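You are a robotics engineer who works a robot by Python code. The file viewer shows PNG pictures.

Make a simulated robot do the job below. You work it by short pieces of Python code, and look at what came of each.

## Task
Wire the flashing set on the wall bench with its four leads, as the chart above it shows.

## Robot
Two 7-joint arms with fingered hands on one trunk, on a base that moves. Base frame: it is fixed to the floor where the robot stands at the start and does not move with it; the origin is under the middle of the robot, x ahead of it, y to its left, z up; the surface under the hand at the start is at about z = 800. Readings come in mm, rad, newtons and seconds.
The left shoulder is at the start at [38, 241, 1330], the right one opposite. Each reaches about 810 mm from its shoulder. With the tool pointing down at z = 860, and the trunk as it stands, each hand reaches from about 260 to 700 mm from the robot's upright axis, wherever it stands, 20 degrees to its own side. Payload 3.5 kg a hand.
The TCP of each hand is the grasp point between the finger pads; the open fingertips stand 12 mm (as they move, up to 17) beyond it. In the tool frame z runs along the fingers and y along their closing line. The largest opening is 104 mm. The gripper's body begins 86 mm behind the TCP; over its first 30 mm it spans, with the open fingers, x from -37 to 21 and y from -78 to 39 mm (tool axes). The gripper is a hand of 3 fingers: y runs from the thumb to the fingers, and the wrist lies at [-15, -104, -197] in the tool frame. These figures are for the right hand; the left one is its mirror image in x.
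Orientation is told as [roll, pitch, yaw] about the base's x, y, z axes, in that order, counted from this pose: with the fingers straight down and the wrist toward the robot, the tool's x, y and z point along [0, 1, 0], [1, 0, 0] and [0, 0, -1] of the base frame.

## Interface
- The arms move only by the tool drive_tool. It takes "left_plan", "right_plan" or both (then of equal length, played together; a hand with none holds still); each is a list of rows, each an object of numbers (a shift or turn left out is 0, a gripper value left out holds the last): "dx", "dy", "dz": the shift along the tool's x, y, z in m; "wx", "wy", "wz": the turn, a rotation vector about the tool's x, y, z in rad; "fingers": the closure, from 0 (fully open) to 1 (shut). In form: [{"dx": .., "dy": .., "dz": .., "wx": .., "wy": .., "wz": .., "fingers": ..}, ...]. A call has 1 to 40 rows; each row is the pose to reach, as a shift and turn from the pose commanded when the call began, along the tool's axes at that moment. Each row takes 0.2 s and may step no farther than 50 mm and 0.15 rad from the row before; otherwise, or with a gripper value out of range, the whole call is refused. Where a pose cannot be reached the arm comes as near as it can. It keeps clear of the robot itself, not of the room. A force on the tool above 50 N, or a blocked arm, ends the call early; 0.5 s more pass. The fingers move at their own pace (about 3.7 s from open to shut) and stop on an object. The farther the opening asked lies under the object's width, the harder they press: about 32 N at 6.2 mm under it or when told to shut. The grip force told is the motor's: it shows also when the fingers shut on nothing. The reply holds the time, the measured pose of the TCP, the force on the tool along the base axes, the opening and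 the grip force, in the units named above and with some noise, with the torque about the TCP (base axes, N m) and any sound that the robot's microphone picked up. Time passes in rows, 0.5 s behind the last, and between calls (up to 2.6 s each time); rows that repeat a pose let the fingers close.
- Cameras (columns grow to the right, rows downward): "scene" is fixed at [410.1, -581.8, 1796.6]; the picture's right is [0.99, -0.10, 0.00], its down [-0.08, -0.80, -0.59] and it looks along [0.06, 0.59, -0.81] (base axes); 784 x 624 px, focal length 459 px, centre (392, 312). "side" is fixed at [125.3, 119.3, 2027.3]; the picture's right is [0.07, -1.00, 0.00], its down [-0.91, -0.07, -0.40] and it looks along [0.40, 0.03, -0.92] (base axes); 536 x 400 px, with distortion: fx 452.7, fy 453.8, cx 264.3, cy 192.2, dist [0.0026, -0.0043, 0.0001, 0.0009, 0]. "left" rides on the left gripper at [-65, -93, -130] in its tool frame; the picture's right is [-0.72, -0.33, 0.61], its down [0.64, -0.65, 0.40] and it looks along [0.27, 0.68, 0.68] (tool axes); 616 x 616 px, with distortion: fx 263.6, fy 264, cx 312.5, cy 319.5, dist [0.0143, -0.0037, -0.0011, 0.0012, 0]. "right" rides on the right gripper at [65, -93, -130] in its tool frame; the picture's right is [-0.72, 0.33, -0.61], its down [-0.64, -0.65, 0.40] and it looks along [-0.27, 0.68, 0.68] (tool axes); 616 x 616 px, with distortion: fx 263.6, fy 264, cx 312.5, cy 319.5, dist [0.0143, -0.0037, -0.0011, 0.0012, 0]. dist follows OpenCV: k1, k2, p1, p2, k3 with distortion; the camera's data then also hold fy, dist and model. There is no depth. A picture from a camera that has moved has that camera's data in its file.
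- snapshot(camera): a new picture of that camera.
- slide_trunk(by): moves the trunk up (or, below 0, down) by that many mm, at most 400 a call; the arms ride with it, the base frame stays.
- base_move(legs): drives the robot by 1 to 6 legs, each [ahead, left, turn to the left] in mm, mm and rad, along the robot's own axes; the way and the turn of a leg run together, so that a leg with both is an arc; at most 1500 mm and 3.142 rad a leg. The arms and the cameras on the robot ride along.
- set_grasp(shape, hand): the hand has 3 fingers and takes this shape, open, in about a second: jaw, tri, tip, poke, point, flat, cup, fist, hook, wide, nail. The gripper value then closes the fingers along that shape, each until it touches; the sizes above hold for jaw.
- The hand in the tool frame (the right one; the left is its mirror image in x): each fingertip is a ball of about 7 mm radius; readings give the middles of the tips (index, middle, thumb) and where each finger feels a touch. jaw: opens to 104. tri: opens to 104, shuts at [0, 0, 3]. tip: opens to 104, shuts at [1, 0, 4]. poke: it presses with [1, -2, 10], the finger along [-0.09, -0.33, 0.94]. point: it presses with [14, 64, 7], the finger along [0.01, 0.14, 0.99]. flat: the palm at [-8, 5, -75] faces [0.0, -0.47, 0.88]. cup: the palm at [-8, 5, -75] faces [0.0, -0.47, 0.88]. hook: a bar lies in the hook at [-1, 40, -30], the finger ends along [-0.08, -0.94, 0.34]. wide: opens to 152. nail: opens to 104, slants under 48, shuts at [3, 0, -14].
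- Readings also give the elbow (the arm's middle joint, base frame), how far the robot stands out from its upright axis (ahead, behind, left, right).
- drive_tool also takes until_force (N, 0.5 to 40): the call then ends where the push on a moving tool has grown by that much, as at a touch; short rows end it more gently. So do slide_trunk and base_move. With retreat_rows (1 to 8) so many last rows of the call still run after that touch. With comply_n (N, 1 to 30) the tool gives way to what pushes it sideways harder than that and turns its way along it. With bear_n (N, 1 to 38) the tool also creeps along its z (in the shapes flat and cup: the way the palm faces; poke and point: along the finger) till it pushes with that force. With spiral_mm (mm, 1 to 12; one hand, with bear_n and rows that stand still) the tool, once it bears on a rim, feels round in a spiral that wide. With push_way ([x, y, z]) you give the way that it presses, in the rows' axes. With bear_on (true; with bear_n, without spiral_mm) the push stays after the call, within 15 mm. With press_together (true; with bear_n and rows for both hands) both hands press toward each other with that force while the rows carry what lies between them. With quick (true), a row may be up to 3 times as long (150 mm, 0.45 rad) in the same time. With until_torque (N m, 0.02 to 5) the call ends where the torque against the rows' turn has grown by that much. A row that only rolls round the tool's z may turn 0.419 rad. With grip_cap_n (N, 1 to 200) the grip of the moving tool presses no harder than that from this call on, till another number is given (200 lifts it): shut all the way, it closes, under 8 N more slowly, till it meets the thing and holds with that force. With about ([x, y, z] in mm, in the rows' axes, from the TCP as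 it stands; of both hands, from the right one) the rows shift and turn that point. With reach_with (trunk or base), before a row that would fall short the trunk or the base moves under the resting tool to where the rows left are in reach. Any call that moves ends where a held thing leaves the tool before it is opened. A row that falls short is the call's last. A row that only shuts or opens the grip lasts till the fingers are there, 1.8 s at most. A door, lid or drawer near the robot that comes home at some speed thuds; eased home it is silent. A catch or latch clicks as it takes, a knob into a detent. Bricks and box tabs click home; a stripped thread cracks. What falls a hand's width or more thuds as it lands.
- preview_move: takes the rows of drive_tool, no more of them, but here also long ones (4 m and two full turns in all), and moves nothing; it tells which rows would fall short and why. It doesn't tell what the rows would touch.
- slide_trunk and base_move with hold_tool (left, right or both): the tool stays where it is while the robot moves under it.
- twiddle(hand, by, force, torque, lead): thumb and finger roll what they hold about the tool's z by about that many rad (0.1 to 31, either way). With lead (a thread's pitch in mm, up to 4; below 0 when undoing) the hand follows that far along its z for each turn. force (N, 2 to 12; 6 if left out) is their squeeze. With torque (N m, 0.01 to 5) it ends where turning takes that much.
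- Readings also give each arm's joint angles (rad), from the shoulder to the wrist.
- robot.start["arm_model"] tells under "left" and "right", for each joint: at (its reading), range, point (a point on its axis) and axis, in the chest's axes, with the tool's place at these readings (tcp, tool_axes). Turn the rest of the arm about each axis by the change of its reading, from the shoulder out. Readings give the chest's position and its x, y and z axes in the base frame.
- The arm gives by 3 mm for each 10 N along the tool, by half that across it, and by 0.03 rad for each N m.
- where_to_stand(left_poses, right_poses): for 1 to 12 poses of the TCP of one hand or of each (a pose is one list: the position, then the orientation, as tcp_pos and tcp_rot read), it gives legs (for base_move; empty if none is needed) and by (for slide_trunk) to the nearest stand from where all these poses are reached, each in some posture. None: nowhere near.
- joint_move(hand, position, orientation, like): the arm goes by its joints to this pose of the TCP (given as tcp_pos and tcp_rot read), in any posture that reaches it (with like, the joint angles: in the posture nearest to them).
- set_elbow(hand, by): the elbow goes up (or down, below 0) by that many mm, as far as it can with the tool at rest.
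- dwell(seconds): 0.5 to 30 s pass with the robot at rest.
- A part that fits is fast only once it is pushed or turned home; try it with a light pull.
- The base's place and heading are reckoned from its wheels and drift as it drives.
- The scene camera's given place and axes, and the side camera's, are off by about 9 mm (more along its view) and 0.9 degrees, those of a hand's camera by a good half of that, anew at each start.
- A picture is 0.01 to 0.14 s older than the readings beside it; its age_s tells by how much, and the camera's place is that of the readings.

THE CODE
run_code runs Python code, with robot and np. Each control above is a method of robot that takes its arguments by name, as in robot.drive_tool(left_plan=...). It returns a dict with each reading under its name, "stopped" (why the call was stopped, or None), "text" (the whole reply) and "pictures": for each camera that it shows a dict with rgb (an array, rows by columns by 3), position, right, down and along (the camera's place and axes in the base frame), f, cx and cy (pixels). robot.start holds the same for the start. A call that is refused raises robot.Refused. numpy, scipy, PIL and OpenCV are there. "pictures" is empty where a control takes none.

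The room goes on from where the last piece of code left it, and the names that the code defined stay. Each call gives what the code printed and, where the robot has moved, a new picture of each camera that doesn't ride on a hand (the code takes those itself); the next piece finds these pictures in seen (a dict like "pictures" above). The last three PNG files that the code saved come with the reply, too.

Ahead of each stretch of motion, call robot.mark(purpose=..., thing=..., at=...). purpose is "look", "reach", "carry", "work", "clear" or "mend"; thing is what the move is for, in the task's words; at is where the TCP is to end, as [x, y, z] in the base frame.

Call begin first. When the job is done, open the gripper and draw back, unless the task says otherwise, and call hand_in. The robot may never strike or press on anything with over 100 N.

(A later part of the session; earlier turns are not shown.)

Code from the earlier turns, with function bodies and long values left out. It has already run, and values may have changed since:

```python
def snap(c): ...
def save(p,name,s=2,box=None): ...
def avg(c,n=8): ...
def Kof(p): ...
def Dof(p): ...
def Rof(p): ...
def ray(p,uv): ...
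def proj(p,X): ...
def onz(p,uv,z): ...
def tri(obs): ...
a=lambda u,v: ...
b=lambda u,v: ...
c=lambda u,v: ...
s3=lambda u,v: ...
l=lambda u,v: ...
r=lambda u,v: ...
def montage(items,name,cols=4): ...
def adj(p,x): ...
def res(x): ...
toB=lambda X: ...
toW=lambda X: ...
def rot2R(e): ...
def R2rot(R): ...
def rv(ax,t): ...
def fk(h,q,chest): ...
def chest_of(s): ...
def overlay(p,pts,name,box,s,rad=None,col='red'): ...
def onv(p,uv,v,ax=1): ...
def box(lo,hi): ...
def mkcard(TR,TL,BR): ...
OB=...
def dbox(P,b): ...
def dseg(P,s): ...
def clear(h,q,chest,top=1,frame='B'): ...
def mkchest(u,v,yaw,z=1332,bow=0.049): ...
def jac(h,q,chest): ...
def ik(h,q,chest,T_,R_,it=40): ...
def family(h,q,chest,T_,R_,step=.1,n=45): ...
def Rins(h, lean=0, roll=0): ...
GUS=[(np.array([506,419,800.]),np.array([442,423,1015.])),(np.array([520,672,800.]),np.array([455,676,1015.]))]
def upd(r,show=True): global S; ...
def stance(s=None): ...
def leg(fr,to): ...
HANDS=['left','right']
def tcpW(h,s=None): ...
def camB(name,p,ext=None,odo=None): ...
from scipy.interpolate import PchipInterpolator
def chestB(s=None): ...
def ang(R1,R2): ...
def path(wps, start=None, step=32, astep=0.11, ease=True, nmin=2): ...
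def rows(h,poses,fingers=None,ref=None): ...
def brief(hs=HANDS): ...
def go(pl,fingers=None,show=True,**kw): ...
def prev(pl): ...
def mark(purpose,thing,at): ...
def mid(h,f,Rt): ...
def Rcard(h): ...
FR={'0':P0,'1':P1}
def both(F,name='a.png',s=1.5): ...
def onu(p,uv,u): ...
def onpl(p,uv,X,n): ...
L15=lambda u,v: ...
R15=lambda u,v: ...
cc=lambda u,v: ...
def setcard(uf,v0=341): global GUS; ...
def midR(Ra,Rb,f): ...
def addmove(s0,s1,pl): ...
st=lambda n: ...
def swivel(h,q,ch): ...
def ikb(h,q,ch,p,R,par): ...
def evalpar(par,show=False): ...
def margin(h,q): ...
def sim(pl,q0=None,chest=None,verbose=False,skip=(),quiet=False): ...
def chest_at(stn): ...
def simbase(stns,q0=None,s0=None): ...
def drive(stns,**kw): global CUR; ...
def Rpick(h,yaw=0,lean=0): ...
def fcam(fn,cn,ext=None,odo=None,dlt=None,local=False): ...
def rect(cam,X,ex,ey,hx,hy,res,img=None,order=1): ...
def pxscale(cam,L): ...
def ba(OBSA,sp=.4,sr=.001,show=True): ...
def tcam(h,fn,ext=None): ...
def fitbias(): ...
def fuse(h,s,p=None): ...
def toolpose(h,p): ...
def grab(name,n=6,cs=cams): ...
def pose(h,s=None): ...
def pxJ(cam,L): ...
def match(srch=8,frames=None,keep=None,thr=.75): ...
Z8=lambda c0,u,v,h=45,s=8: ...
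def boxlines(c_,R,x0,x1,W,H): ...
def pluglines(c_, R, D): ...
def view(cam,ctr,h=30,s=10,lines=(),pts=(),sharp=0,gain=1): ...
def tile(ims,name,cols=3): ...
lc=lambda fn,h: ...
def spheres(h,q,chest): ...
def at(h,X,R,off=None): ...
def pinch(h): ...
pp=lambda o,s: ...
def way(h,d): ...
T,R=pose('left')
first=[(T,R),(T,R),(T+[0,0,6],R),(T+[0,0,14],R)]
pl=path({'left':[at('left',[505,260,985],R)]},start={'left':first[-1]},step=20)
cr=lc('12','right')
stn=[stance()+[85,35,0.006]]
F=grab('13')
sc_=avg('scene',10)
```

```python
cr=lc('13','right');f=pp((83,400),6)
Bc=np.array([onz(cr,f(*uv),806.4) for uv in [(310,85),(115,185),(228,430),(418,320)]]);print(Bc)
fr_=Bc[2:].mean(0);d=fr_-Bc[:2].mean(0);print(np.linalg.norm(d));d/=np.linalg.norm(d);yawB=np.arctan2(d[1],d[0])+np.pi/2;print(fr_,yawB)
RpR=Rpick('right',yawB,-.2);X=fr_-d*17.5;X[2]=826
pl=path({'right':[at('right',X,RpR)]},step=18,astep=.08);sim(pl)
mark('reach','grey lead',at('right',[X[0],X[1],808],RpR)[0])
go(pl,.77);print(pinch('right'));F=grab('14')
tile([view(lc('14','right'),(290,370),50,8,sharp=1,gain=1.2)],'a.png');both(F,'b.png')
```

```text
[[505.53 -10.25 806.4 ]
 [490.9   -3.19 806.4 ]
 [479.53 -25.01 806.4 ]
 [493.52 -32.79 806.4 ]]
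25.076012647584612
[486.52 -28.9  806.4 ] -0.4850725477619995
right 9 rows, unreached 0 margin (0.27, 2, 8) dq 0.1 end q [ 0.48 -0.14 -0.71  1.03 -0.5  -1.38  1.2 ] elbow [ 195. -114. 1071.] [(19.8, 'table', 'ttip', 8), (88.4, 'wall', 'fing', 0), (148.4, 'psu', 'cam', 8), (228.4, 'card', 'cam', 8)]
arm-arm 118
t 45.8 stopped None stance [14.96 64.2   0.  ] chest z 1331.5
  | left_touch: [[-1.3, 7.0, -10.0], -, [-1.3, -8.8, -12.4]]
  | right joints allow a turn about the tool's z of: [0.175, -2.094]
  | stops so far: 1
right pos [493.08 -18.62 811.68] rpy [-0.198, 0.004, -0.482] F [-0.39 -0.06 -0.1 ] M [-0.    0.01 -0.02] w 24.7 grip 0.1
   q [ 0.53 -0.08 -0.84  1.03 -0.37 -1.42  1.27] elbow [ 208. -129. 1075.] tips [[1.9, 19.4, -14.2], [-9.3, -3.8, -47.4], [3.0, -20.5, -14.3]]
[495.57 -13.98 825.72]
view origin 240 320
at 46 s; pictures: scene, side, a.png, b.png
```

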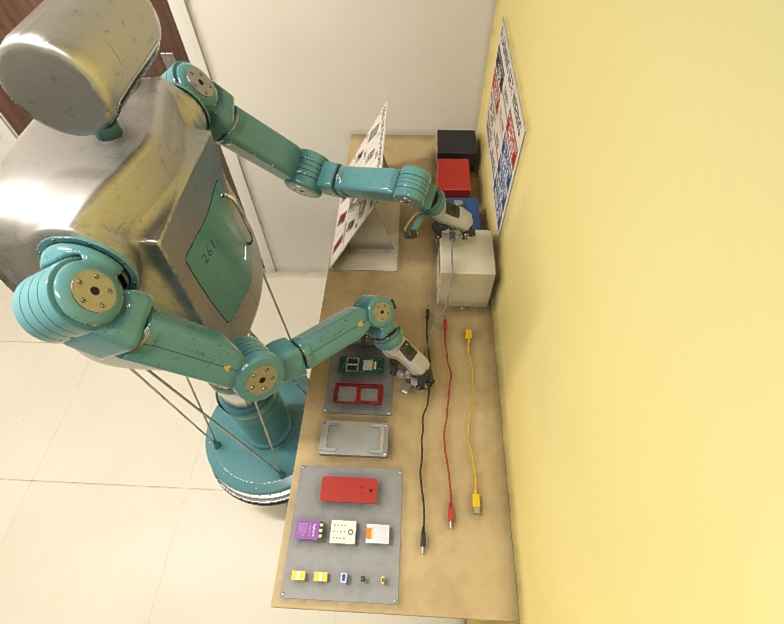

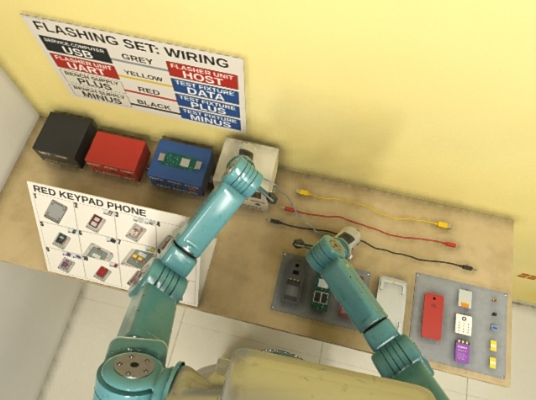

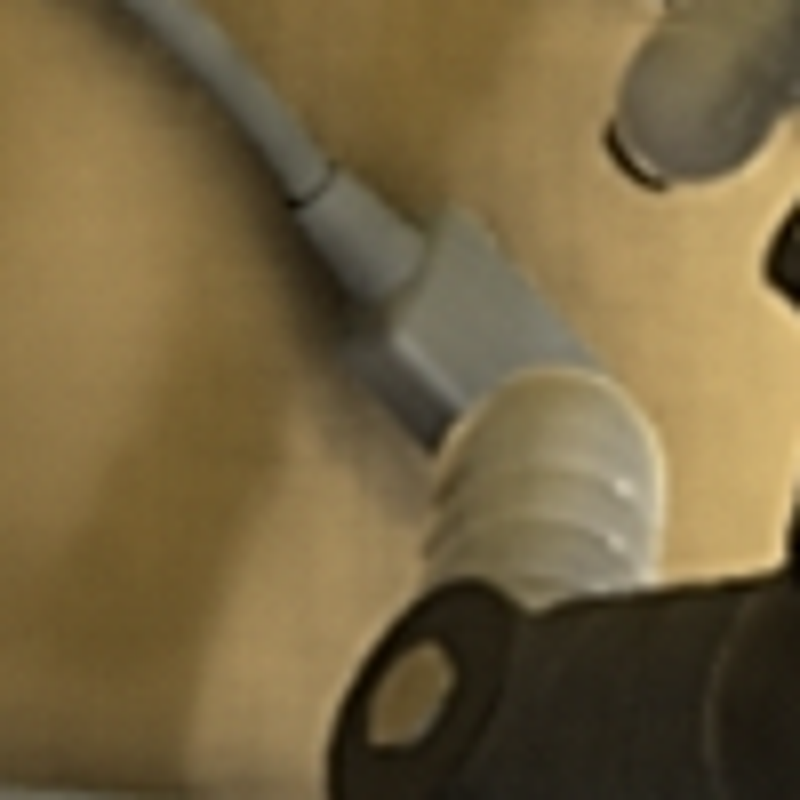

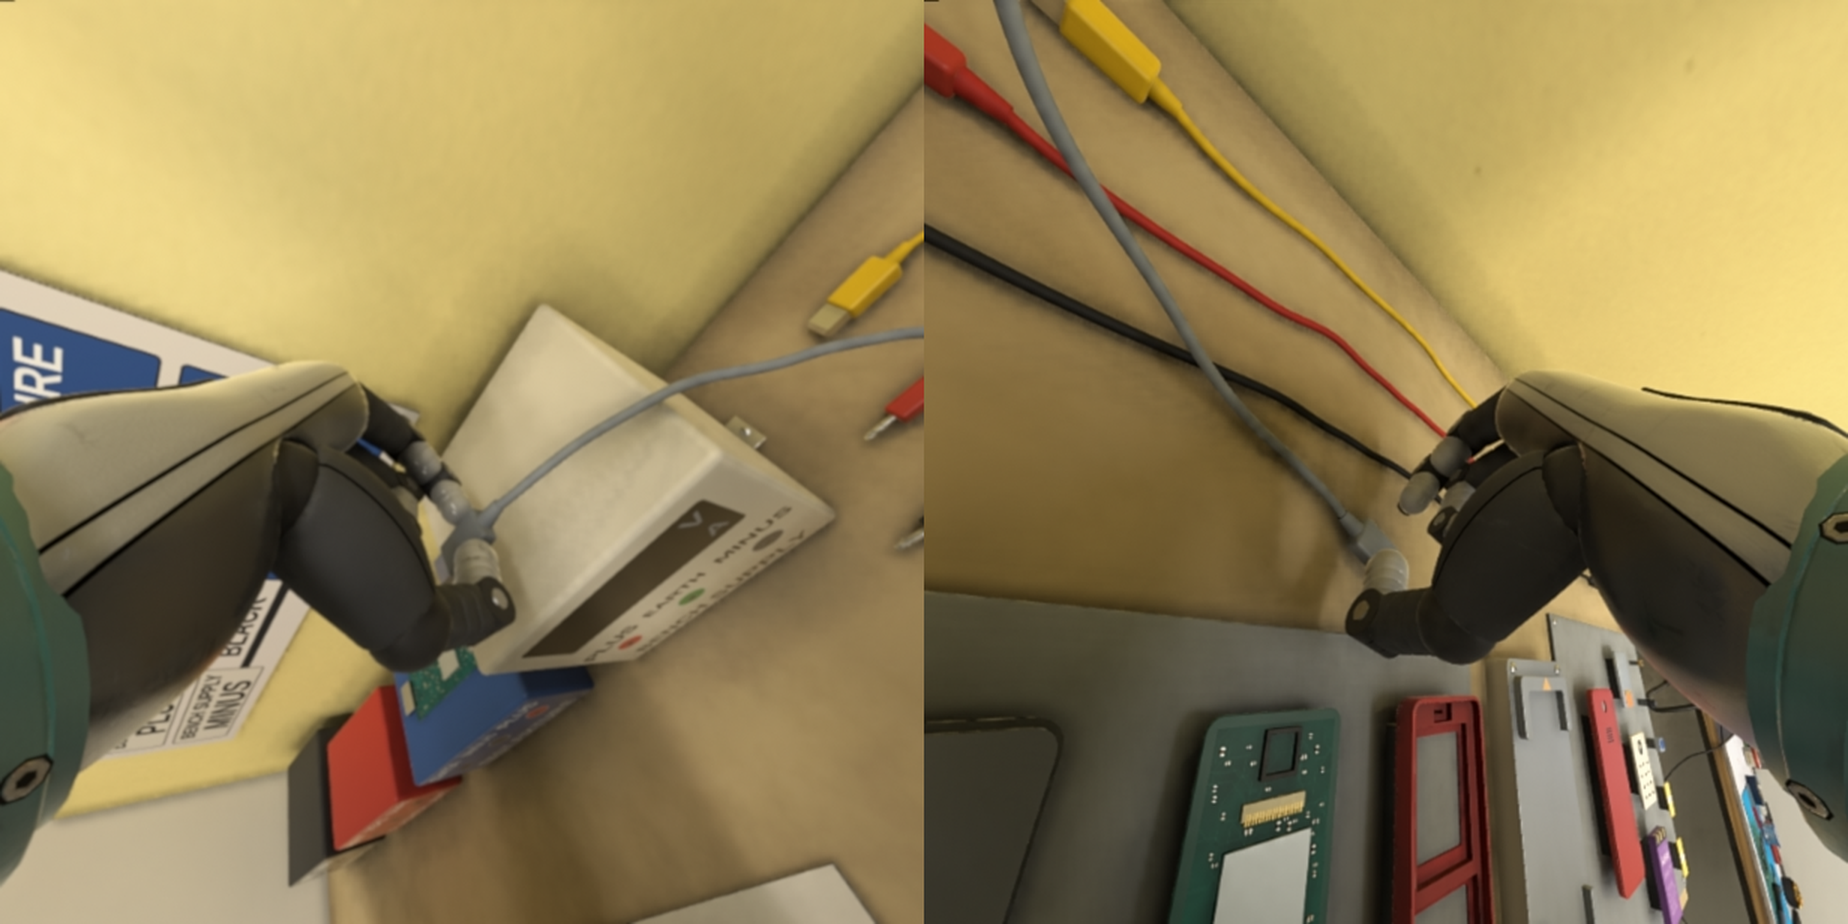

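```python
cr=lc('14','right');f=pp((240,320),8)
rr=np.array([onz(cr,f(*uv),806.4) for uv in [(462,196),(386,335),(600,365)]]);print(rr)
X=rr[:2].mean(0)+d*7.5;print(X)
def descend(tg,z0=817,z1=803):
    pl={h:[at(h,[X[0],X[1],z],R) for z in [z0+4]+list(np.arange(z0,z1,-1.6))] for h,(X,R) in tg.items()}
    go(pl,until_force=2.5)
    for h in tg: print('pinch',h,pinch(h))
descend({'right':(X,RpR)})
if pinch('right')[2]<810:
    T,R=pose('right');e=X-pinch('right');e[2]=0;tg=(T+e*.7,R)
    go({'right':[tg,tg]},[1,1],grip_cap_n=5,bear_n=4,push_way=way('right',[0,0,-1]));print(pinch('right'))
F=grab('15')
tile([view(lc('15','right'),(300,355),50,8,sharp=1,gain=1.4)],'a.png')
```

```text
[[506.17 -13.28 806.4 ]
 [492.3   -5.6  806.4 ]
 [495.48 -31.46 806.4 ]]
[495.74 -16.08 806.4 ]
t 48.2 stopped stopped in row 9 (right hand): the force on the tool changed by as much as was asked; the commanded pose now lies on the row's line, as far along as the tool got stance [14.96 64.2   0.  ] chest z 1332.0
  | left_touch: [[-1.4, 7.3, -10.1], -, [-1.6, -8.8, -11.7]]
  | right_touch: [[6.2, 15.1, -6.5], -, -]
  | right joints allow a turn about the tool's z of: [0.349, -1.92]
  | stops so far: 1
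  | stopped in row 9 (right hand): the force on the tool changed by as much as was asked; the commanded pose now lies on the row's line, as far along as the tool got
right pos [493.78 -21.63 795.21] rpy [-0.202, -0.008, -0.483] F [ 0.    0.61 -0.1 ] M [-0.01 -0.03  0.  ] w 24.5 grip 0.0
   q [ 0.63 -0.03 -1.08  0.95 -0.18 -1.39  1.44] elbow [ 228. -142. 1084.] tips [[1.9, 19.4, -14.2], [-9.3, -3.8, -47.4], [3.0, -20.5, -14.3]]
pinch right [496.16 -16.86 809.23]
t 50.0 stopped None stance [14.96 64.2   0.  ] chest z 1332.0
  | left_touch: [[-0.9, 6.5, -10.3], -, [-2.2, -8.9, -12.2]]
  | right_touch: [[3.9, 7.8, -9.5], -, [1.6, -9.1, -14.2]]
  | right joints allow a turn about the tool's z of: [0.349, -1.92]
  | stops so far: 1
right pos [492.37 -20.08 794.75] rpy [-0.201, -0.008, -0.481] F [-1.65 -0.47  4.1 ] M [-0.   -0.04  0.02] w 12.0 grip 5.0
   q [ 0.63 -0.03 -1.08  0.95 -0.18 -1.38  1.44] elbow [ 231. -139. 1086.] tips [[3.1, 12.8, -13.3], [-9.3, -3.3, -56.5], [2.5, -14.9, -15.1]]
[494.72 -15.33 808.77]
view origin 250 305
at 50 s; pictures: scene, side, a.png
```

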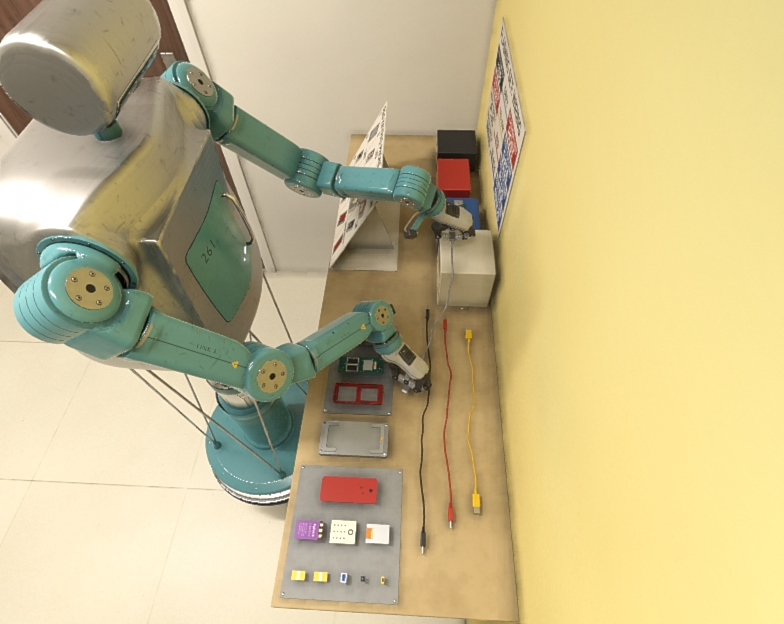

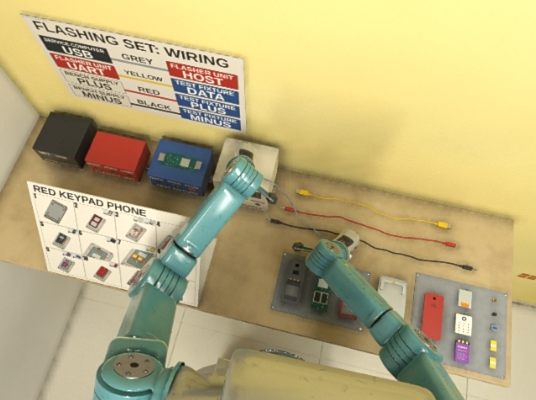

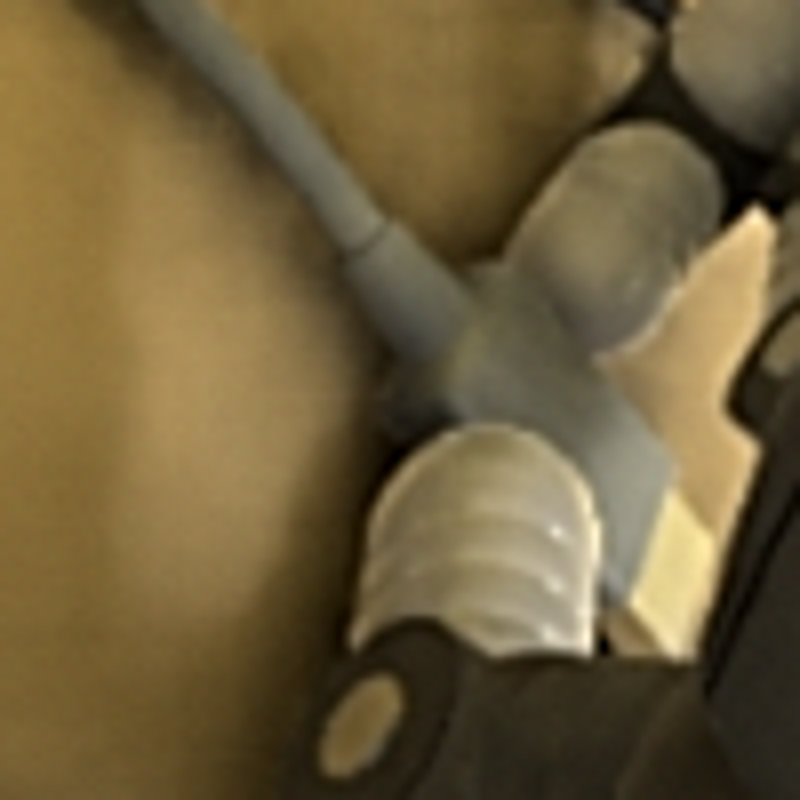

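```python
setcard(258,341)
LEAN={'left':-.3,'right':-.2}
def rel(X,R,s_from,s_to):
    Rz=rv([0,0,1],s_to[2]-s_from[2]); return Rz@(np.array(X,float)-[s_from[0],s_from[1],0])+[s_to[0],s_to[1],0],Rz@R
def elbow_to(h,q,ch,z):
    T,R=fk(h,q,ch)[:2];q=np.array(q)
    for _ in range(400):
        e0_=fk(h,q,ch)[2][3][2]
        if abs(e0_-z)<2: break
        nv=np.linalg.svd(jac(h,q,ch)[4])[2][-1]; dz=fk(h,q+nv*.02,ch)[2][3][2]-e0_
        q2,ok=ik(h,q+nv*.02*np.sign(dz*(z-e0_)),ch,T,R)
        if not ok or abs(fk(h,q2,ch)[2][3][2]-z)>=abs(e0_-z): break
        q=q2
    return q
last=lambda Q:{h:Q[h][-1] for h in Q}
def lift0(h,n=(0,5,13)):
    T,R=pose(h);return [(T+[0,0,z],R) for z in n]
def plan_grey(sf,ez):
    car={'left':at('left',[528,805,1030],Rins('left',LEAN['left'])),'right':at('right',[528,655,1030],Rins('right',LEAN['right']))}
    now={h:rel(*car[h],sf,stance()) for h in HANDS}
    f0={'right':lift0('right'),'left':[pose('left')]*3}
    pl=path({'left':[((f0['left'][-1][0]*.6+now['left'][0]*.4)+[0,0,20],midR(f0['left'][-1][1],now['left'][1],.2)),now['left']],'right':[(f0['right'][-1][0]+[0,0,70],midR(f0['right'][-1][1],now['right'][1],.25)),now['right']]},start=last(f0),step=25,astep=.1)
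    pl={h:f0[h]+pl[h] for h in HANDS};q=last(sim(pl))
    q['right']=elbow_to('right',q['right'],chestB(),ez);print('elbow',fk('right',q['right'],chestB())[2][3],q['right'],margin('right',q['right']))
    simbase([[75,150,0.03],sf],q)
    ch=chest_at(sf)
    p2=path({'left':[at('left',[535,828,842],Rins('left',-.3)),at('left',[550,828,842],Rins('left',-.3))],'right':[at('right',[535,680,900],Rins('right',-.2))]*2},start=car);q=last(sim(p2,q,ch))
    p3=path({'left':[at('left',[490,828,880],Rins('left',-.3)),at('left',[450,830,950],rv([0,0,1],.9)@Rins('left',-.1))]},start=last(p2));q.update(last(sim(p3,q,ch)))
    p4=path({'right':[at('right',[537,731,842],Rins('right',-.2)),at('right',[551,731,842],Rins('right',-.2))]},start=last(p2));sim(p4,q,ch)
    return pl
for sf,ez in (([80,610,.15],1330),([80,620,.25],1330),([80,620,.25],1380)):
    print('----',sf,ez);plan_grey(sf,ez)
```

```text
---- [80, 610, 0.15] 1330
left 25 rows, unreached 0 margin (0.53, 6, 7) dq 0.1 end q [ 0.73  0.53 -0.65  1.67  1.27 -1.35 -1.15] elbow [ 239.  445. 1136.] [(28.4, 'card', 'fore', 0), (37.8, 'psu', 'tip', 0), (67.8, 'wall', 'fing', 0), (90.5, 'gus', 'fore', 0)]
right 25 rows, unreached 0 margin (0.37, 2, 0) dq 0.11 end q [ 1.06  0.52 -1.24  1.76  1.12 -1.02 -0.35] elbow [ 290. -300. 1192.] [(2.4, 'table', 'ttip', 0), (150.4, 'psu', 'cam', 0), (164.5, 'wall', 'fing', 5), (229.1, 'card', 'cam', 4)]
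arm-arm 51
elbow [ 330.74 -292.87 1328.88] [ 1.66  0.49 -2.02  1.76  1.36 -0.48 -0.09] (0.55, 3)
base path {'left': (np.float64(-82.7), 'lwall', 'elbow', 1, np.float64(1.0)), 'right': (np.float64(58.1), 'card', 'cam', 1, np.float64(0.58))}
left 9 rows, unreached 0 margin (0.69, 6, 0) dq 0.11 end q [ 0.64  0.34 -0.69  0.99  1.31 -1.05 -1.74] elbow [ 247.  965. 1103.] [(-81.2, 'lwall', 'elbow', 0), (3.6, 'blk', 'mid', 8), (30.0, 'red', 'fing', 8), (35.8, 'table', 'ttip', 7)]
right 9 rows, unreached 0 margin (0.48, 3, 5) dq 0.08 end q [ 1.37  0.29 -2.09  1.39  1.3  -0.29 -0.18] elbow [ 442.  360. 1245.] [(12.8, 'card', 'cam', 2), (36.2, 'red', 'ttip', 7), (75.0, 'blue', 'thumb', 7), (89.0, 'blk', 'fing', 7)]
arm-arm 51
left 13 rows, unreached 0 margin (0.46, 4, 12) dq 0.19 end q [ 0.2   0.57 -0.47  2.05  0.62 -1.21 -0.19] elbow [ 121. 1014. 1076.] [(-95.4, 'lwall', 'elbow', 7), (14.4, 'blk', 'mid', 0), (37.9, 'red', 'fing', 0), (42.2, 'table', 'ttip', 0)]
arm-arm 61
right 5 rows, unreached 0 margin (0.45, 2, 4) dq 0.19 end q [ 1.15  0.05 -1.96  0.9   1.74 -0.33 -0.77] elbow [ 412.  431. 1184.] [(0.0, 'red', 'mid2', 4), (25.5, 'blk', 'fing', 4), (35.8, 'table', 'ttip', 3), (39.9, 'card', 'fore', 3)]
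arm-arm 85
---- [80, 620, 0.25] 1330
left 25 rows, unreached 0 margin (0.53, 6, 6) dq 0.11 end q [ 0.81  0.39 -0.73  1.56  1.24 -1.37 -1.19] elbow [ 266.  402. 1139.] [(28.4, 'card', 'fore', 0), (37.8, 'psu', 'tip', 0), (67.8, 'wall', 'fing', 0), (90.5, 'gus', 'fore', 0)]
right 25 rows, unreached 0 margin (0.37, 2, 0) dq 0.12 end q [ 1.    0.68 -1.19  1.89  1.09 -1.01 -0.29] elbow [ 263. -344. 1195.] [(2.4, 'table', 'ttip', 0), (150.4, 'psu', 'cam', 0), (164.5, 'wall', 'fing', 5), (229.0, 'card', 'cam', 4)]
arm-arm 50
elbow [ 305.86 -339.7  1329.12] [ 1.66  0.66 -2.03  1.89  1.22 -0.5   0.03] (0.53, 3)
base path {'left': (np.float64(-72.7), 'lwall', 'elbow', 1, np.float64(1.0)), 'right': (np.float64(57.1), 'card', 'cam', 1, np.float64(0.62))}
left 9 rows, unreached 0 margin (0.59, 2, 8) dq 0.12 end q [ 0.75  0.18 -0.75  0.81  1.3  -1.06 -1.82] elbow [ 249.  950. 1114.] [(-71.1, 'lwall', 'elbow', 0), (3.6, 'blk', 'mid', 8), (30.0, 'red', 'fing', 8), (35.8, 'table', 'ttip', 7)]
right 9 rows, unreached 0 margin (0.51, 3, 5) dq 0.08 end q [ 1.36  0.47 -2.06  1.53  1.03 -0.32  0.05] elbow [ 462.  354. 1245.] [(12.8, 'card', 'cam', 2), (36.2, 'red', 'ttip', 7), (75.0, 'blue', 'thumb', 7), (89.0, 'blk', 'fing', 7)]
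arm-arm 51
left 13 rows, unreached 0 margin (0.55, 4, 11) dq 0.22 end q [ 0.31  0.47 -0.58  1.96  0.6  -1.24 -0.23] elbow [ 118. 1005. 1070.] [(-85.5, 'lwall', 'elbow', 7), (14.4, 'blk', 'mid', 0), (37.9, 'red', 'fing', 0), (42.2, 'table', 'ttip', 0)]
arm-arm 61
right 5 rows, unreached 0 margin (0.28, 3, 4) dq 0.38 end q [ 1.32  0.14 -2.28  1.11  1.64 -0.1  -0.36] elbow [ 454.  446. 1223.] [(0.0, 'red', 'mid2', 4), (25.5, 'blk', 'fing', 4), (35.8, 'table', 'ttip', 3), (45.3, 'card', 'cam', 0)]
arm-arm 85
---- [80, 620, 0.25] 1380
left 25 rows, unreached 0 margin (0.53, 6, 6) dq 0.11 end q [ 0.81  0.39 -0.73  1.56  1.24 -1.37 -1.19] elbow [ 266.  402. 1139.] [(28.4, 'card', 'fore', 0), (37.8, 'psu', 'tip', 0), (67.8, 'wall', 'fing', 0), (90.5, 'gus', 'fore', 0)]
right 25 rows, unreached 0 margin (0.37, 2, 0) dq 0.12 end q [ 1.    0.68 -1.19  1.89  1.09 -1.01 -0.29] elbow [ 263. -344. 1195.] [(2.4, 'table', 'ttip', 0), (150.4, 'psu', 'cam', 0), (164.5, 'wall', 'fing', 5), (229.0, 'card', 'cam', 4)]
arm-arm 50
elbow [ 317.22 -312.82 1378.46] [ 1.87  0.54 -2.31  1.89  1.17 -0.29  0.24] (0.25, 3)
base path {'left': (np.float64(-72.7), 'lwall', 'elbow', 1, np.float64(1.0)), 'right': (np.float64(57.1), 'card', 'cam', 1, np.float64(0.62))}
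left 9 rows, unreached 0 margin (0.59, 2, 8) dq 0.12 end q [ 0.75  0.18 -0.75  0.81  1.3  -1.06 -1.82] elbow [ 249.  950. 1114.] [(-71.1, 'lwall', 'elbow', 0), (3.6, 'blk', 'mid', 8), (30.0, 'red', 'fing', 8), (35.8, 'table', 'ttip', 7)]
right 9 rows, unreached 0 margin (0.28, 3, 0) dq 0.1 end q [ 1.45  0.41 -2.21  1.53  0.91 -0.23  0.29] elbow [ 469.  370. 1266.] [(12.8, 'card', 'cam', 2), (36.2, 'red', 'ttip', 7), (75.0, 'blue', 'thumb', 7), (89.0, 'blk', 'fing', 7)]
arm-arm 51
left 13 rows, unreached 0 margin (0.55, 4, 11) dq 0.22 end q [ 0.31  0.47 -0.58  1.96  0.6  -1.24 -0.23] elbow [ 118. 1005. 1070.] [(-85.5, 'lwall', 'elbow', 7), (14.4, 'blk', 'mid', 0), (37.9, 'red', 'fing', 0), (42.2, 'table', 'ttip', 0)]
arm-arm 61
right 5 rows, unreached 0 margin (0.08, 3, 4) dq 0.15 end q [ 1.4   0.06 -2.49  1.11  1.16  0.03  0.31] elbow [ 456.  468. 1242.] [(0.0, 'red', 'mid2', 4), (25.5, 'blk', 'fing', 4), (35.8, 'table', 'ttip', 3), (45.3, 'card', 'cam', 0)]
arm-arm 85
at 50 s; pictures: none, as the robot has not moved
```

```python
def swivel_to(h,q,ch,sw):
    T,R=fk(h,q,ch)[:2];q=np.array(q)
    for _ in range(300):
        s0=swivel(h,q,ch)
        if abs(s0-sw)<1: break
        nv=np.linalg.svd(jac(h,q,ch)[4])[2][-1]; ds=swivel(h,q+nv*.02,ch)-s0
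        q,ok=ik(h,q+nv*.02*np.sign(ds*(sw-s0)),ch,T,R)
    return q
def plan_grey(sf,ez,sw,zl=1030,ul=545):
    car={'left':at('left',[ul,800,zl],Rins('left',LEAN['left'])),'right':at('right',[550,655,1020],Rins('right',LEAN['right']))}
    now={h:rel(*car[h],sf,stance()) for h in HANDS}
    f0={'right':lift0('right'),'left':[pose('left')]*3}
    pl=path({'left':[((f0['left'][-1][0]*.6+now['left'][0]*.4)+[0,0,20],midR(f0['left'][-1][1],now['left'][1],.2)),now['left']],'right':[(f0['right'][-1][0]+[0,0,70],midR(f0['right'][-1][1],now['right'][1],.25)),now['right']]},start=last(f0),step=25,astep=.1)
    pl={h:f0[h]+pl[h] for h in HANDS};q=last(sim(pl))
    q['right']=elbow_to('right',q['right'],chestB(),ez);print('sw0',swivel('left',q['left'],chestB()));q['left']=swivel_to('left',q['left'],chestB(),sw)
    for h in HANDS: print('elbow',fk(h,q[h],chestB())[2][3],q[h],margin(h,q[h]))
    simbase([[75,130,0.02],sf],q)
    ch=chest_at(sf)
    p2=path({'left':[at('left',[545,815,920],Rins('left',-.3)),at('left',[535,828,842],Rins('left',-.3)),at('left',[550,828,842],Rins('left',-.3))],'right':[at('right',[555,670,950],Rins('right',-.2))]+[at('right',[550,680,910],Rins('right',-.2))]*2},start=car);q=last(sim(p2,q,ch))
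    p3=path({'left':[at('left',[520,828,880],Rins('left',-.3)),at('left',[530,825,990],rv([0,0,1],.3)@Rins('left',-.4))]},start=last(p2));q.update(last(sim(p3,q,ch)))
    p4=path({'right':[at('right',[537,731,842],Rins('right',-.2)),at('right',[551,731,842],Rins('right',-.2))]},start=last(p2));sim(p4,q,ch)
    return pl
for sf,ez,sw in (([85,595,.15],1320,0),([85,595,.15],1320,10)):
    print('----',sf,ez);pl=plan_grey(sf,ez,sw)
prev(pl)
```

```text
---- [85, 595, 0.15] 1320
left 25 rows, unreached 0 margin (0.54, 6, 7) dq 0.1 end q [ 0.75  0.52 -0.64  1.61  1.28 -1.36 -1.19] elbow [ 244.  442. 1140.] [(28.4, 'card', 'fore', 0), (37.8, 'psu', 'tip', 0), (67.8, 'wall', 'fing', 0), (90.5, 'gus', 'fore', 0)]
right 25 rows, unreached 0 margin (0.37, 2, 0) dq 0.12 end q [ 1.07  0.45 -1.25  1.64  1.14 -0.99 -0.41] elbow [ 298. -282. 1191.] [(2.4, 'table', 'ttip', 0), (150.4, 'psu', 'cam', 0), (164.5, 'wall', 'fing', 5), (229.1, 'card', 'cam', 4)]
arm-arm 47
sw0 46.01517973043453
elbow [ 228.75  307.81 1084.8 ] [ 0.58  0.01 -0.    1.61  0.72 -1.86 -1.51] (0.15, 6)
elbow [ 337.59 -274.55 1319.79] [ 1.62  0.42 -2.01  1.64  1.45 -0.47 -0.19] (0.56, 3)
base path {'left': (np.float64(12.8), 'card', 'fore', 0, np.float64(1.0)), 'right': (np.float64(58.5), 'card', 'cam', 1, np.float64(0.58))}
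left 9 rows, unreached 0 margin (0.2, 6, 0) dq 0.11 end q [ 0.52  0.08 -0.05  1.01  0.8  -1.36 -1.94] elbow [ 242.  887. 1076.] [(3.6, 'blk', 'mid', 8), (16.5, 'lwall', 'wrist', 7), (30.0, 'red', 'fing', 8), (35.8, 'table', 'ttip', 7)]
right 9 rows, unreached 0 margin (0.51, 3, 6) dq 0.05 end q [ 1.38  0.25 -2.05  1.33  1.41 -0.33 -0.28] elbow [ 448.  357. 1247.] [(34.4, 'red', 'ttip', 7), (35.8, 'card', 'cam', 3), (74.8, 'blue', 'thumb', 7), (89.3, 'blk', 'fing', 7)]
arm-arm 46
left 7 rows, unreached 0 margin (0.42, 6, 6) dq 0.17 end q [ 0.33  0.05  0.    1.81  0.63 -1.59 -1.38] elbow [ 194.  872. 1050.] [(13.0, 'blk', 'mid', 0), (16.5, 'lwall', 'wrist', 0), (36.8, 'red', 'fing', 0), (43.8, 'table', 'ttip', 0)]
arm-arm 53
right 6 rows, unreached 0 margin (0.41, 2, 5) dq 0.13 end q [ 1.13  0.01 -1.93  0.86  1.69 -0.34 -0.74] elbow [ 412.  427. 1180.] [(0.0, 'red', 'mid2', 5), (25.5, 'blk', 'fing', 5), (35.8, 'table', 'ttip', 4), (38.8, 'card', 'fore', 4)]
arm-arm 78
---- [85, 595, 0.15] 1320
left 25 rows, unreached 0 margin (0.54, 6, 7) dq 0.1 end q [ 0.75  0.52 -0.64  1.61  1.28 -1.36 -1.19] elbow [ 244.  442. 1140.] [(28.4, 'card', 'fore', 0), (37.8, 'psu', 'tip', 0), (67.8, 'wall', 'fing', 0), (90.5, 'gus', 'fore', 0)]
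right 25 rows, unreached 0 margin (0.37, 2, 0) dq 0.12 end q [ 1.07  0.45 -1.25  1.64  1.14 -0.99 -0.41] elbow [ 298. -282. 1191.] [(2.4, 'table', 'ttip', 0), (150.4, 'psu', 'cam', 0), (164.5, 'wall', 'fing', 5), (229.1, 'card', 'cam', 4)]
arm-arm 47
sw0 46.01517973043453
elbow [ 229.54  340.57 1087.76] [ 0.58  0.13 -0.13  1.61  0.86 -1.77 -1.41] (0.24, 6)
elbow [ 337.59 -274.55 1319.79] [ 1.62  0.42 -2.01  1.64  1.45 -0.47 -0.19] (0.56, 3)
base path {'left': (np.float64(14.5), 'card', 'fore', 0, np.float64(1.0)), 'right': (np.float64(58.5), 'card', 'cam', 1, np.float64(0.58))}
left 9 rows, unreached 0 margin (0.27, 6, 0) dq 0.11 end q [ 0.52  0.13 -0.14  1.01  0.88 -1.32 -1.9 ] elbow [ 241.  900. 1078.] [(3.6, 'blk', 'mid', 8), (16.5, 'lwall', 'wrist', 7), (30.0, 'red', 'fing', 8), (35.8, 'table', 'ttip', 7)]
right 9 rows, unreached 0 margin (0.51, 3, 6) dq 0.05 end q [ 1.38  0.25 -2.05  1.33  1.41 -0.33 -0.28] elbow [ 448.  357. 1247.] [(34.4, 'red', 'ttip', 7), (35.8, 'card', 'cam', 3), (74.8, 'blue', 'thumb', 7), (89.3, 'blk', 'fing', 7)]
arm-arm 46
left 7 rows, unreached 0 margin (0.48, 6, 6) dq 0.17 end q [ 0.34  0.15 -0.08  1.81  0.7  -1.53 -1.3 ] elbow [ 191.  898. 1053.] [(13.0, 'blk', 'mid', 0), (16.6, 'lwall', 'wrist', 0), (36.8, 'red', 'fing', 0), (43.8, 'table', 'ttip', 0)]
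arm-arm 53
right 6 rows, unreached 0 margin (0.41, 2, 5) dq 0.13 end q [ 1.13  0.01 -1.93  0.86  1.69 -0.34 -0.74] elbow [ 412.  427. 1180.] [(0.0, 'red', 'mid2', 5), (25.5, 'blk', 'fing', 5), (35.8, 'table', 'ttip', 4), (38.8, 'card', 'fore', 4)]
arm-arm 78
every row is in reach
left fingertips at the last pose, as now bent (base frame): [[521.0, 105.0, 1028.0], [524.0, 118.0, 1075.0], [530.0, 130.0, 1030.0]]
right fingertips at the last pose, as now bent (base frame): [[491.0, -13.0, 1017.0], [489.0, -28.0, 1061.0], [482.0, -39.0, 1018.0]]
at 50 s; pictures: scene, side
```

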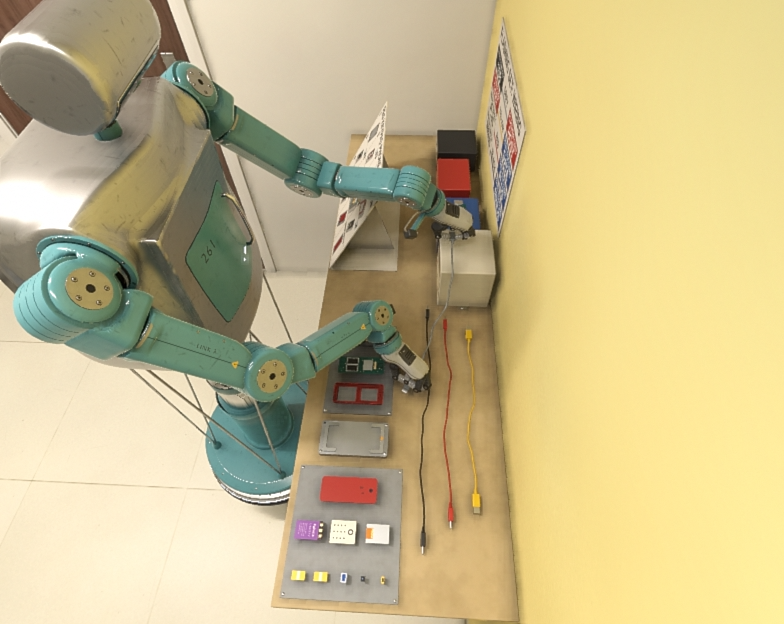

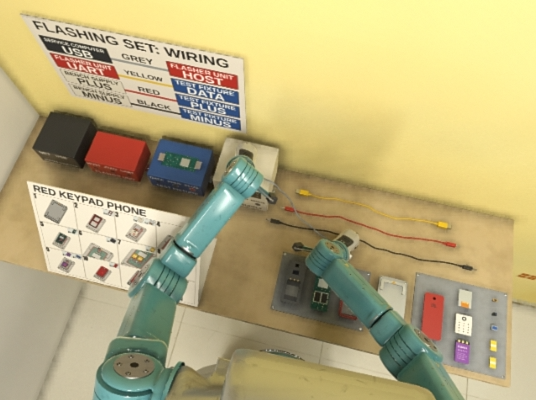

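```python
mark('carry','grey lead',pl['right'][-1][0])
go(pl,1,grip_cap_n=18);F=grab('16');both(F)
tile([view(lc('16','left'),(320,360),45,8,sharp=1),view(lc('16','right'),(305,360),45,8,sharp=1)],'b.png')
```

```text
t 55.5 stopped None stance [14.96 64.2   0.  ] chest z 1331.6
  | left_touch: [[-1.3, 6.3, -10.7], -, [-1.6, -9.2, -12.1]]
  | right_touch: [[-0.2, 6.6, -8.9], -, [0.4, -9.3, -8.9]]
  | left joints allow a turn about the tool's z of: [2.443, -2.094]
  | right joints allow a turn about the tool's z of: [2.269, -2.443]
  | stops so far: 1
left pos [ 506.8   196.33 1016.56] rpy [0.299, -0.0, -1.721] F [-0.71 -0.01  0.3 ] M [-0.01  0.03  0.04] w 10.9 grip 7.8
   q [ 0.75  0.52 -0.64  1.61  1.28 -1.36 -1.19] elbow [ 248.  443. 1140.] tips [[-3.7, 11.2, -13.8], [9.4, -1.8, -59.1], [-3.2, -15.3, -15.3]]
right pos [ 490.19   52.68 1004.71] rpy [-0.194, -0.002, 1.414] F [ 0.62 -0.1  -0.8 ] M [ 0.01  0.01 -0.01] w 9.3 grip 17.9
   q [ 1.06  0.45 -1.23  1.64  1.14 -1.   -0.42] elbow [ 298. -282. 1189.] tips [[2.4, 11.6, -14.0], [-9.0, -2.7, -57.7], [2.3, -14.0, -15.2]]
view origin 275 315
view origin 260 315
at 56 s; pictures: scene, side, a.png, b.png
```

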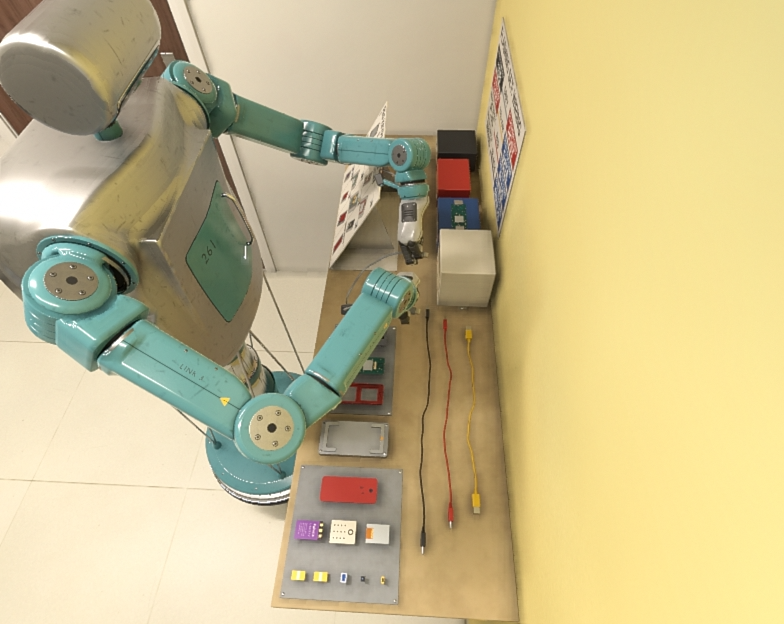

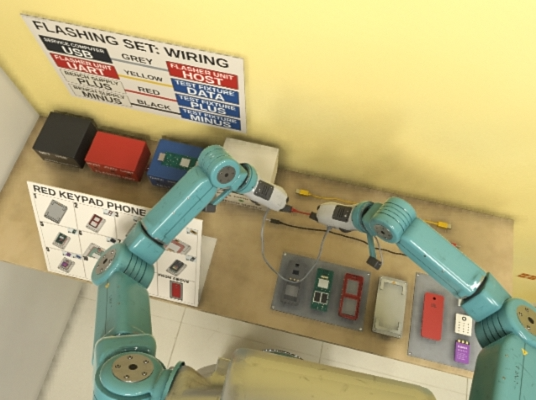

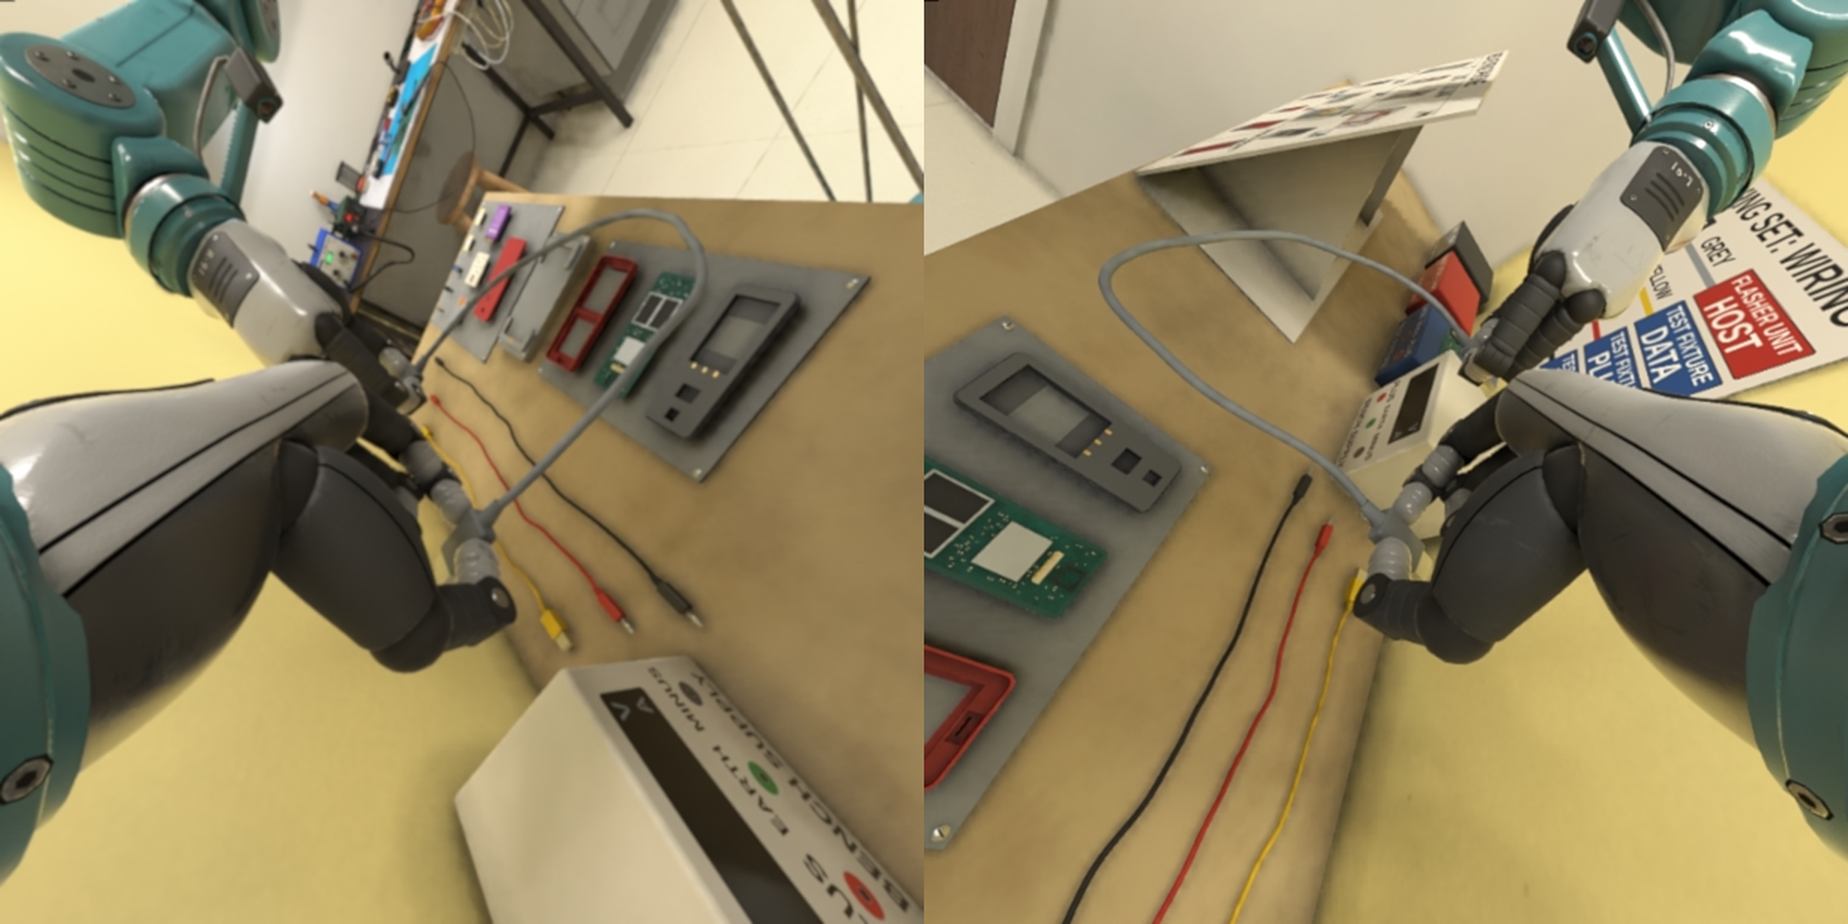

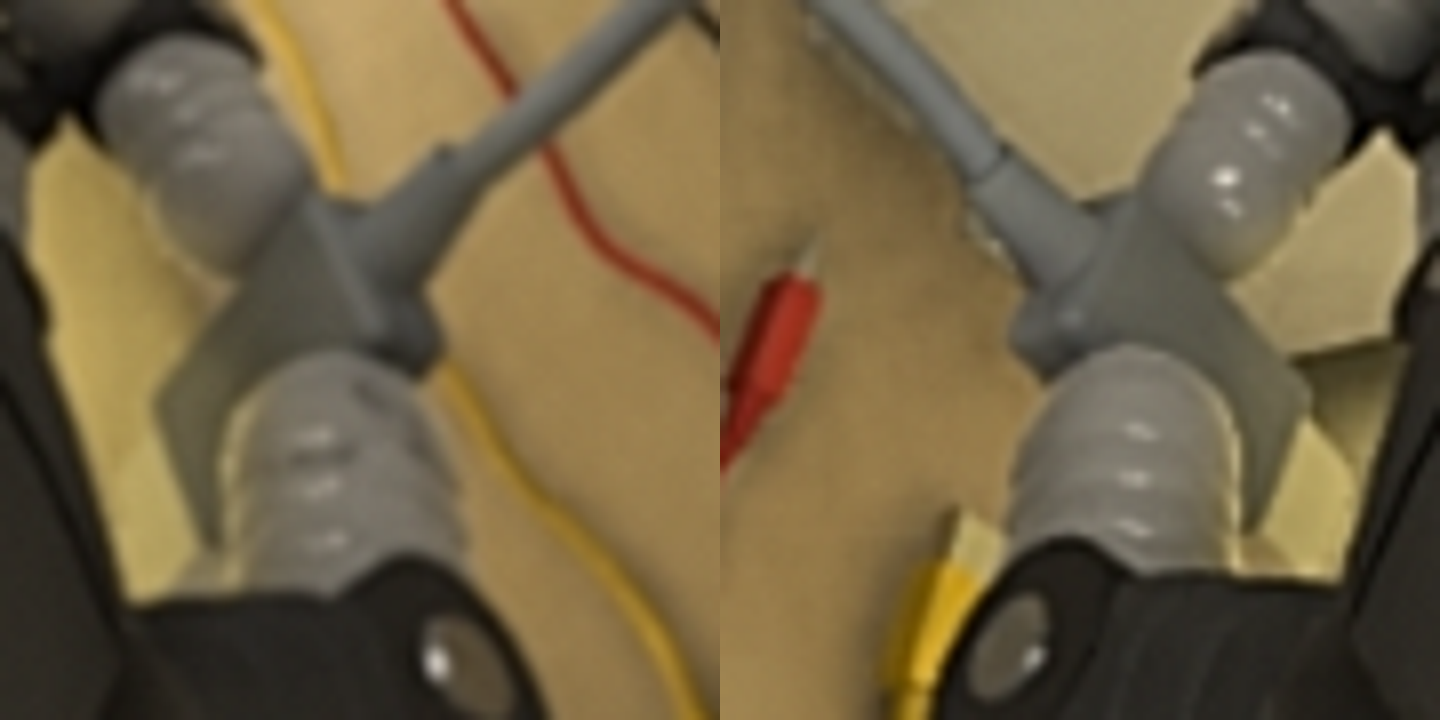

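```python
cl=lc('16','left');cr=lc('16','right')
def curve3d(ca,pa,cb,pb):
    pb=np.array(pb,float);t=np.r_[0,np.cumsum(np.linalg.norm(np.diff(pb,axis=0),axis=1))];dense=PchipInterpolator(t,pb)(np.linspace(0,t[-1],300));out=[]
    for uv in pa:
        rs=[tri([(ca,uv),(cb,q)]) for q in dense];e=np.array([np.linalg.norm(r_[1][0])+np.linalg.norm(r_[1][1]) for r_ in rs])
        out.append([rs[i][0].round().tolist() for i in range(1,299) if e[i]<=e[i-1] and e[i]<e[i+1] and e[i]<3])
    return out
sdB=camB('side',F['side'])
sp_=[(265,207),(262,232),(263,255),(272,269),(290,280),(305,278),(318,262),(323,243),(327,228)]
for x_ in curve3d(cr,[R15(*uv) for uv in [(1300,445),(1200,385),(1120,315),(1103,275),(1150,245),(1260,234),(1390,275)]],sdB,sp_): print(x_)
print('gusset',onv(cr,R15(1315,300),425),onv(cr,R15(1405,135),425),'base',onz(cr,R15(1296,341),801),'card',onv(cr,R15(1475,113),338),onz(cr,R15(1137,174),800))
```

```text
[[510.0, 224.0, 811.0], [433.0, 63.0, 1006.0]]
[[404.0, 181.0, 837.0], [395.0, 66.0, 990.0]]
[[361.0, 87.0, 964.0], [362.0, 86.0, 966.0]]
[]
[[349.0, 121.0, 969.0], [359.0, 80.0, 1010.0]]
[[371.0, 178.0, 976.0], [379.0, 69.0, 1050.0]]
[[432.0, 207.0, 1007.0], [406.0, 68.0, 1073.0]]
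gusset [370.28 425.   847.54] [ 324.39  425.   1008.86] base [450.73 345.13 801.  ] card [ 356.09  338.   1072.54] [257.69 346.63 800.  ]
at 56 s; pictures: none, as the robot has not moved
```

```python
def oblines(k):
    c_,R,hh=OB[k];return boxlines(c_,R,-hh[0],hh[0],2*hh[1],2*hh[2])
ln=oblines('card')+list(GUS)+oblines('psu')+oblines('blue')+oblines('red')+oblines('blk')
tile([view(cr,(260,160),160,3,ln),view(camB('scene',F['scene']),(400,200),120,4,ln)],'a.png')
Y=np.array([0,1.,0]);print(onpl(cr,R15(1475,113),Y*343,Y),onpl(cr,R15(1315,300),Y*428,Y),onpl(cr,R15(1405,135),Y*428,Y))
```

```text
view origin 100 0
view origin 280 80
[ 409.22  343.   1062.27] [441.12 428.   800.66] [388.03 428.   992.07]
at 56 s; pictures: a.png
```

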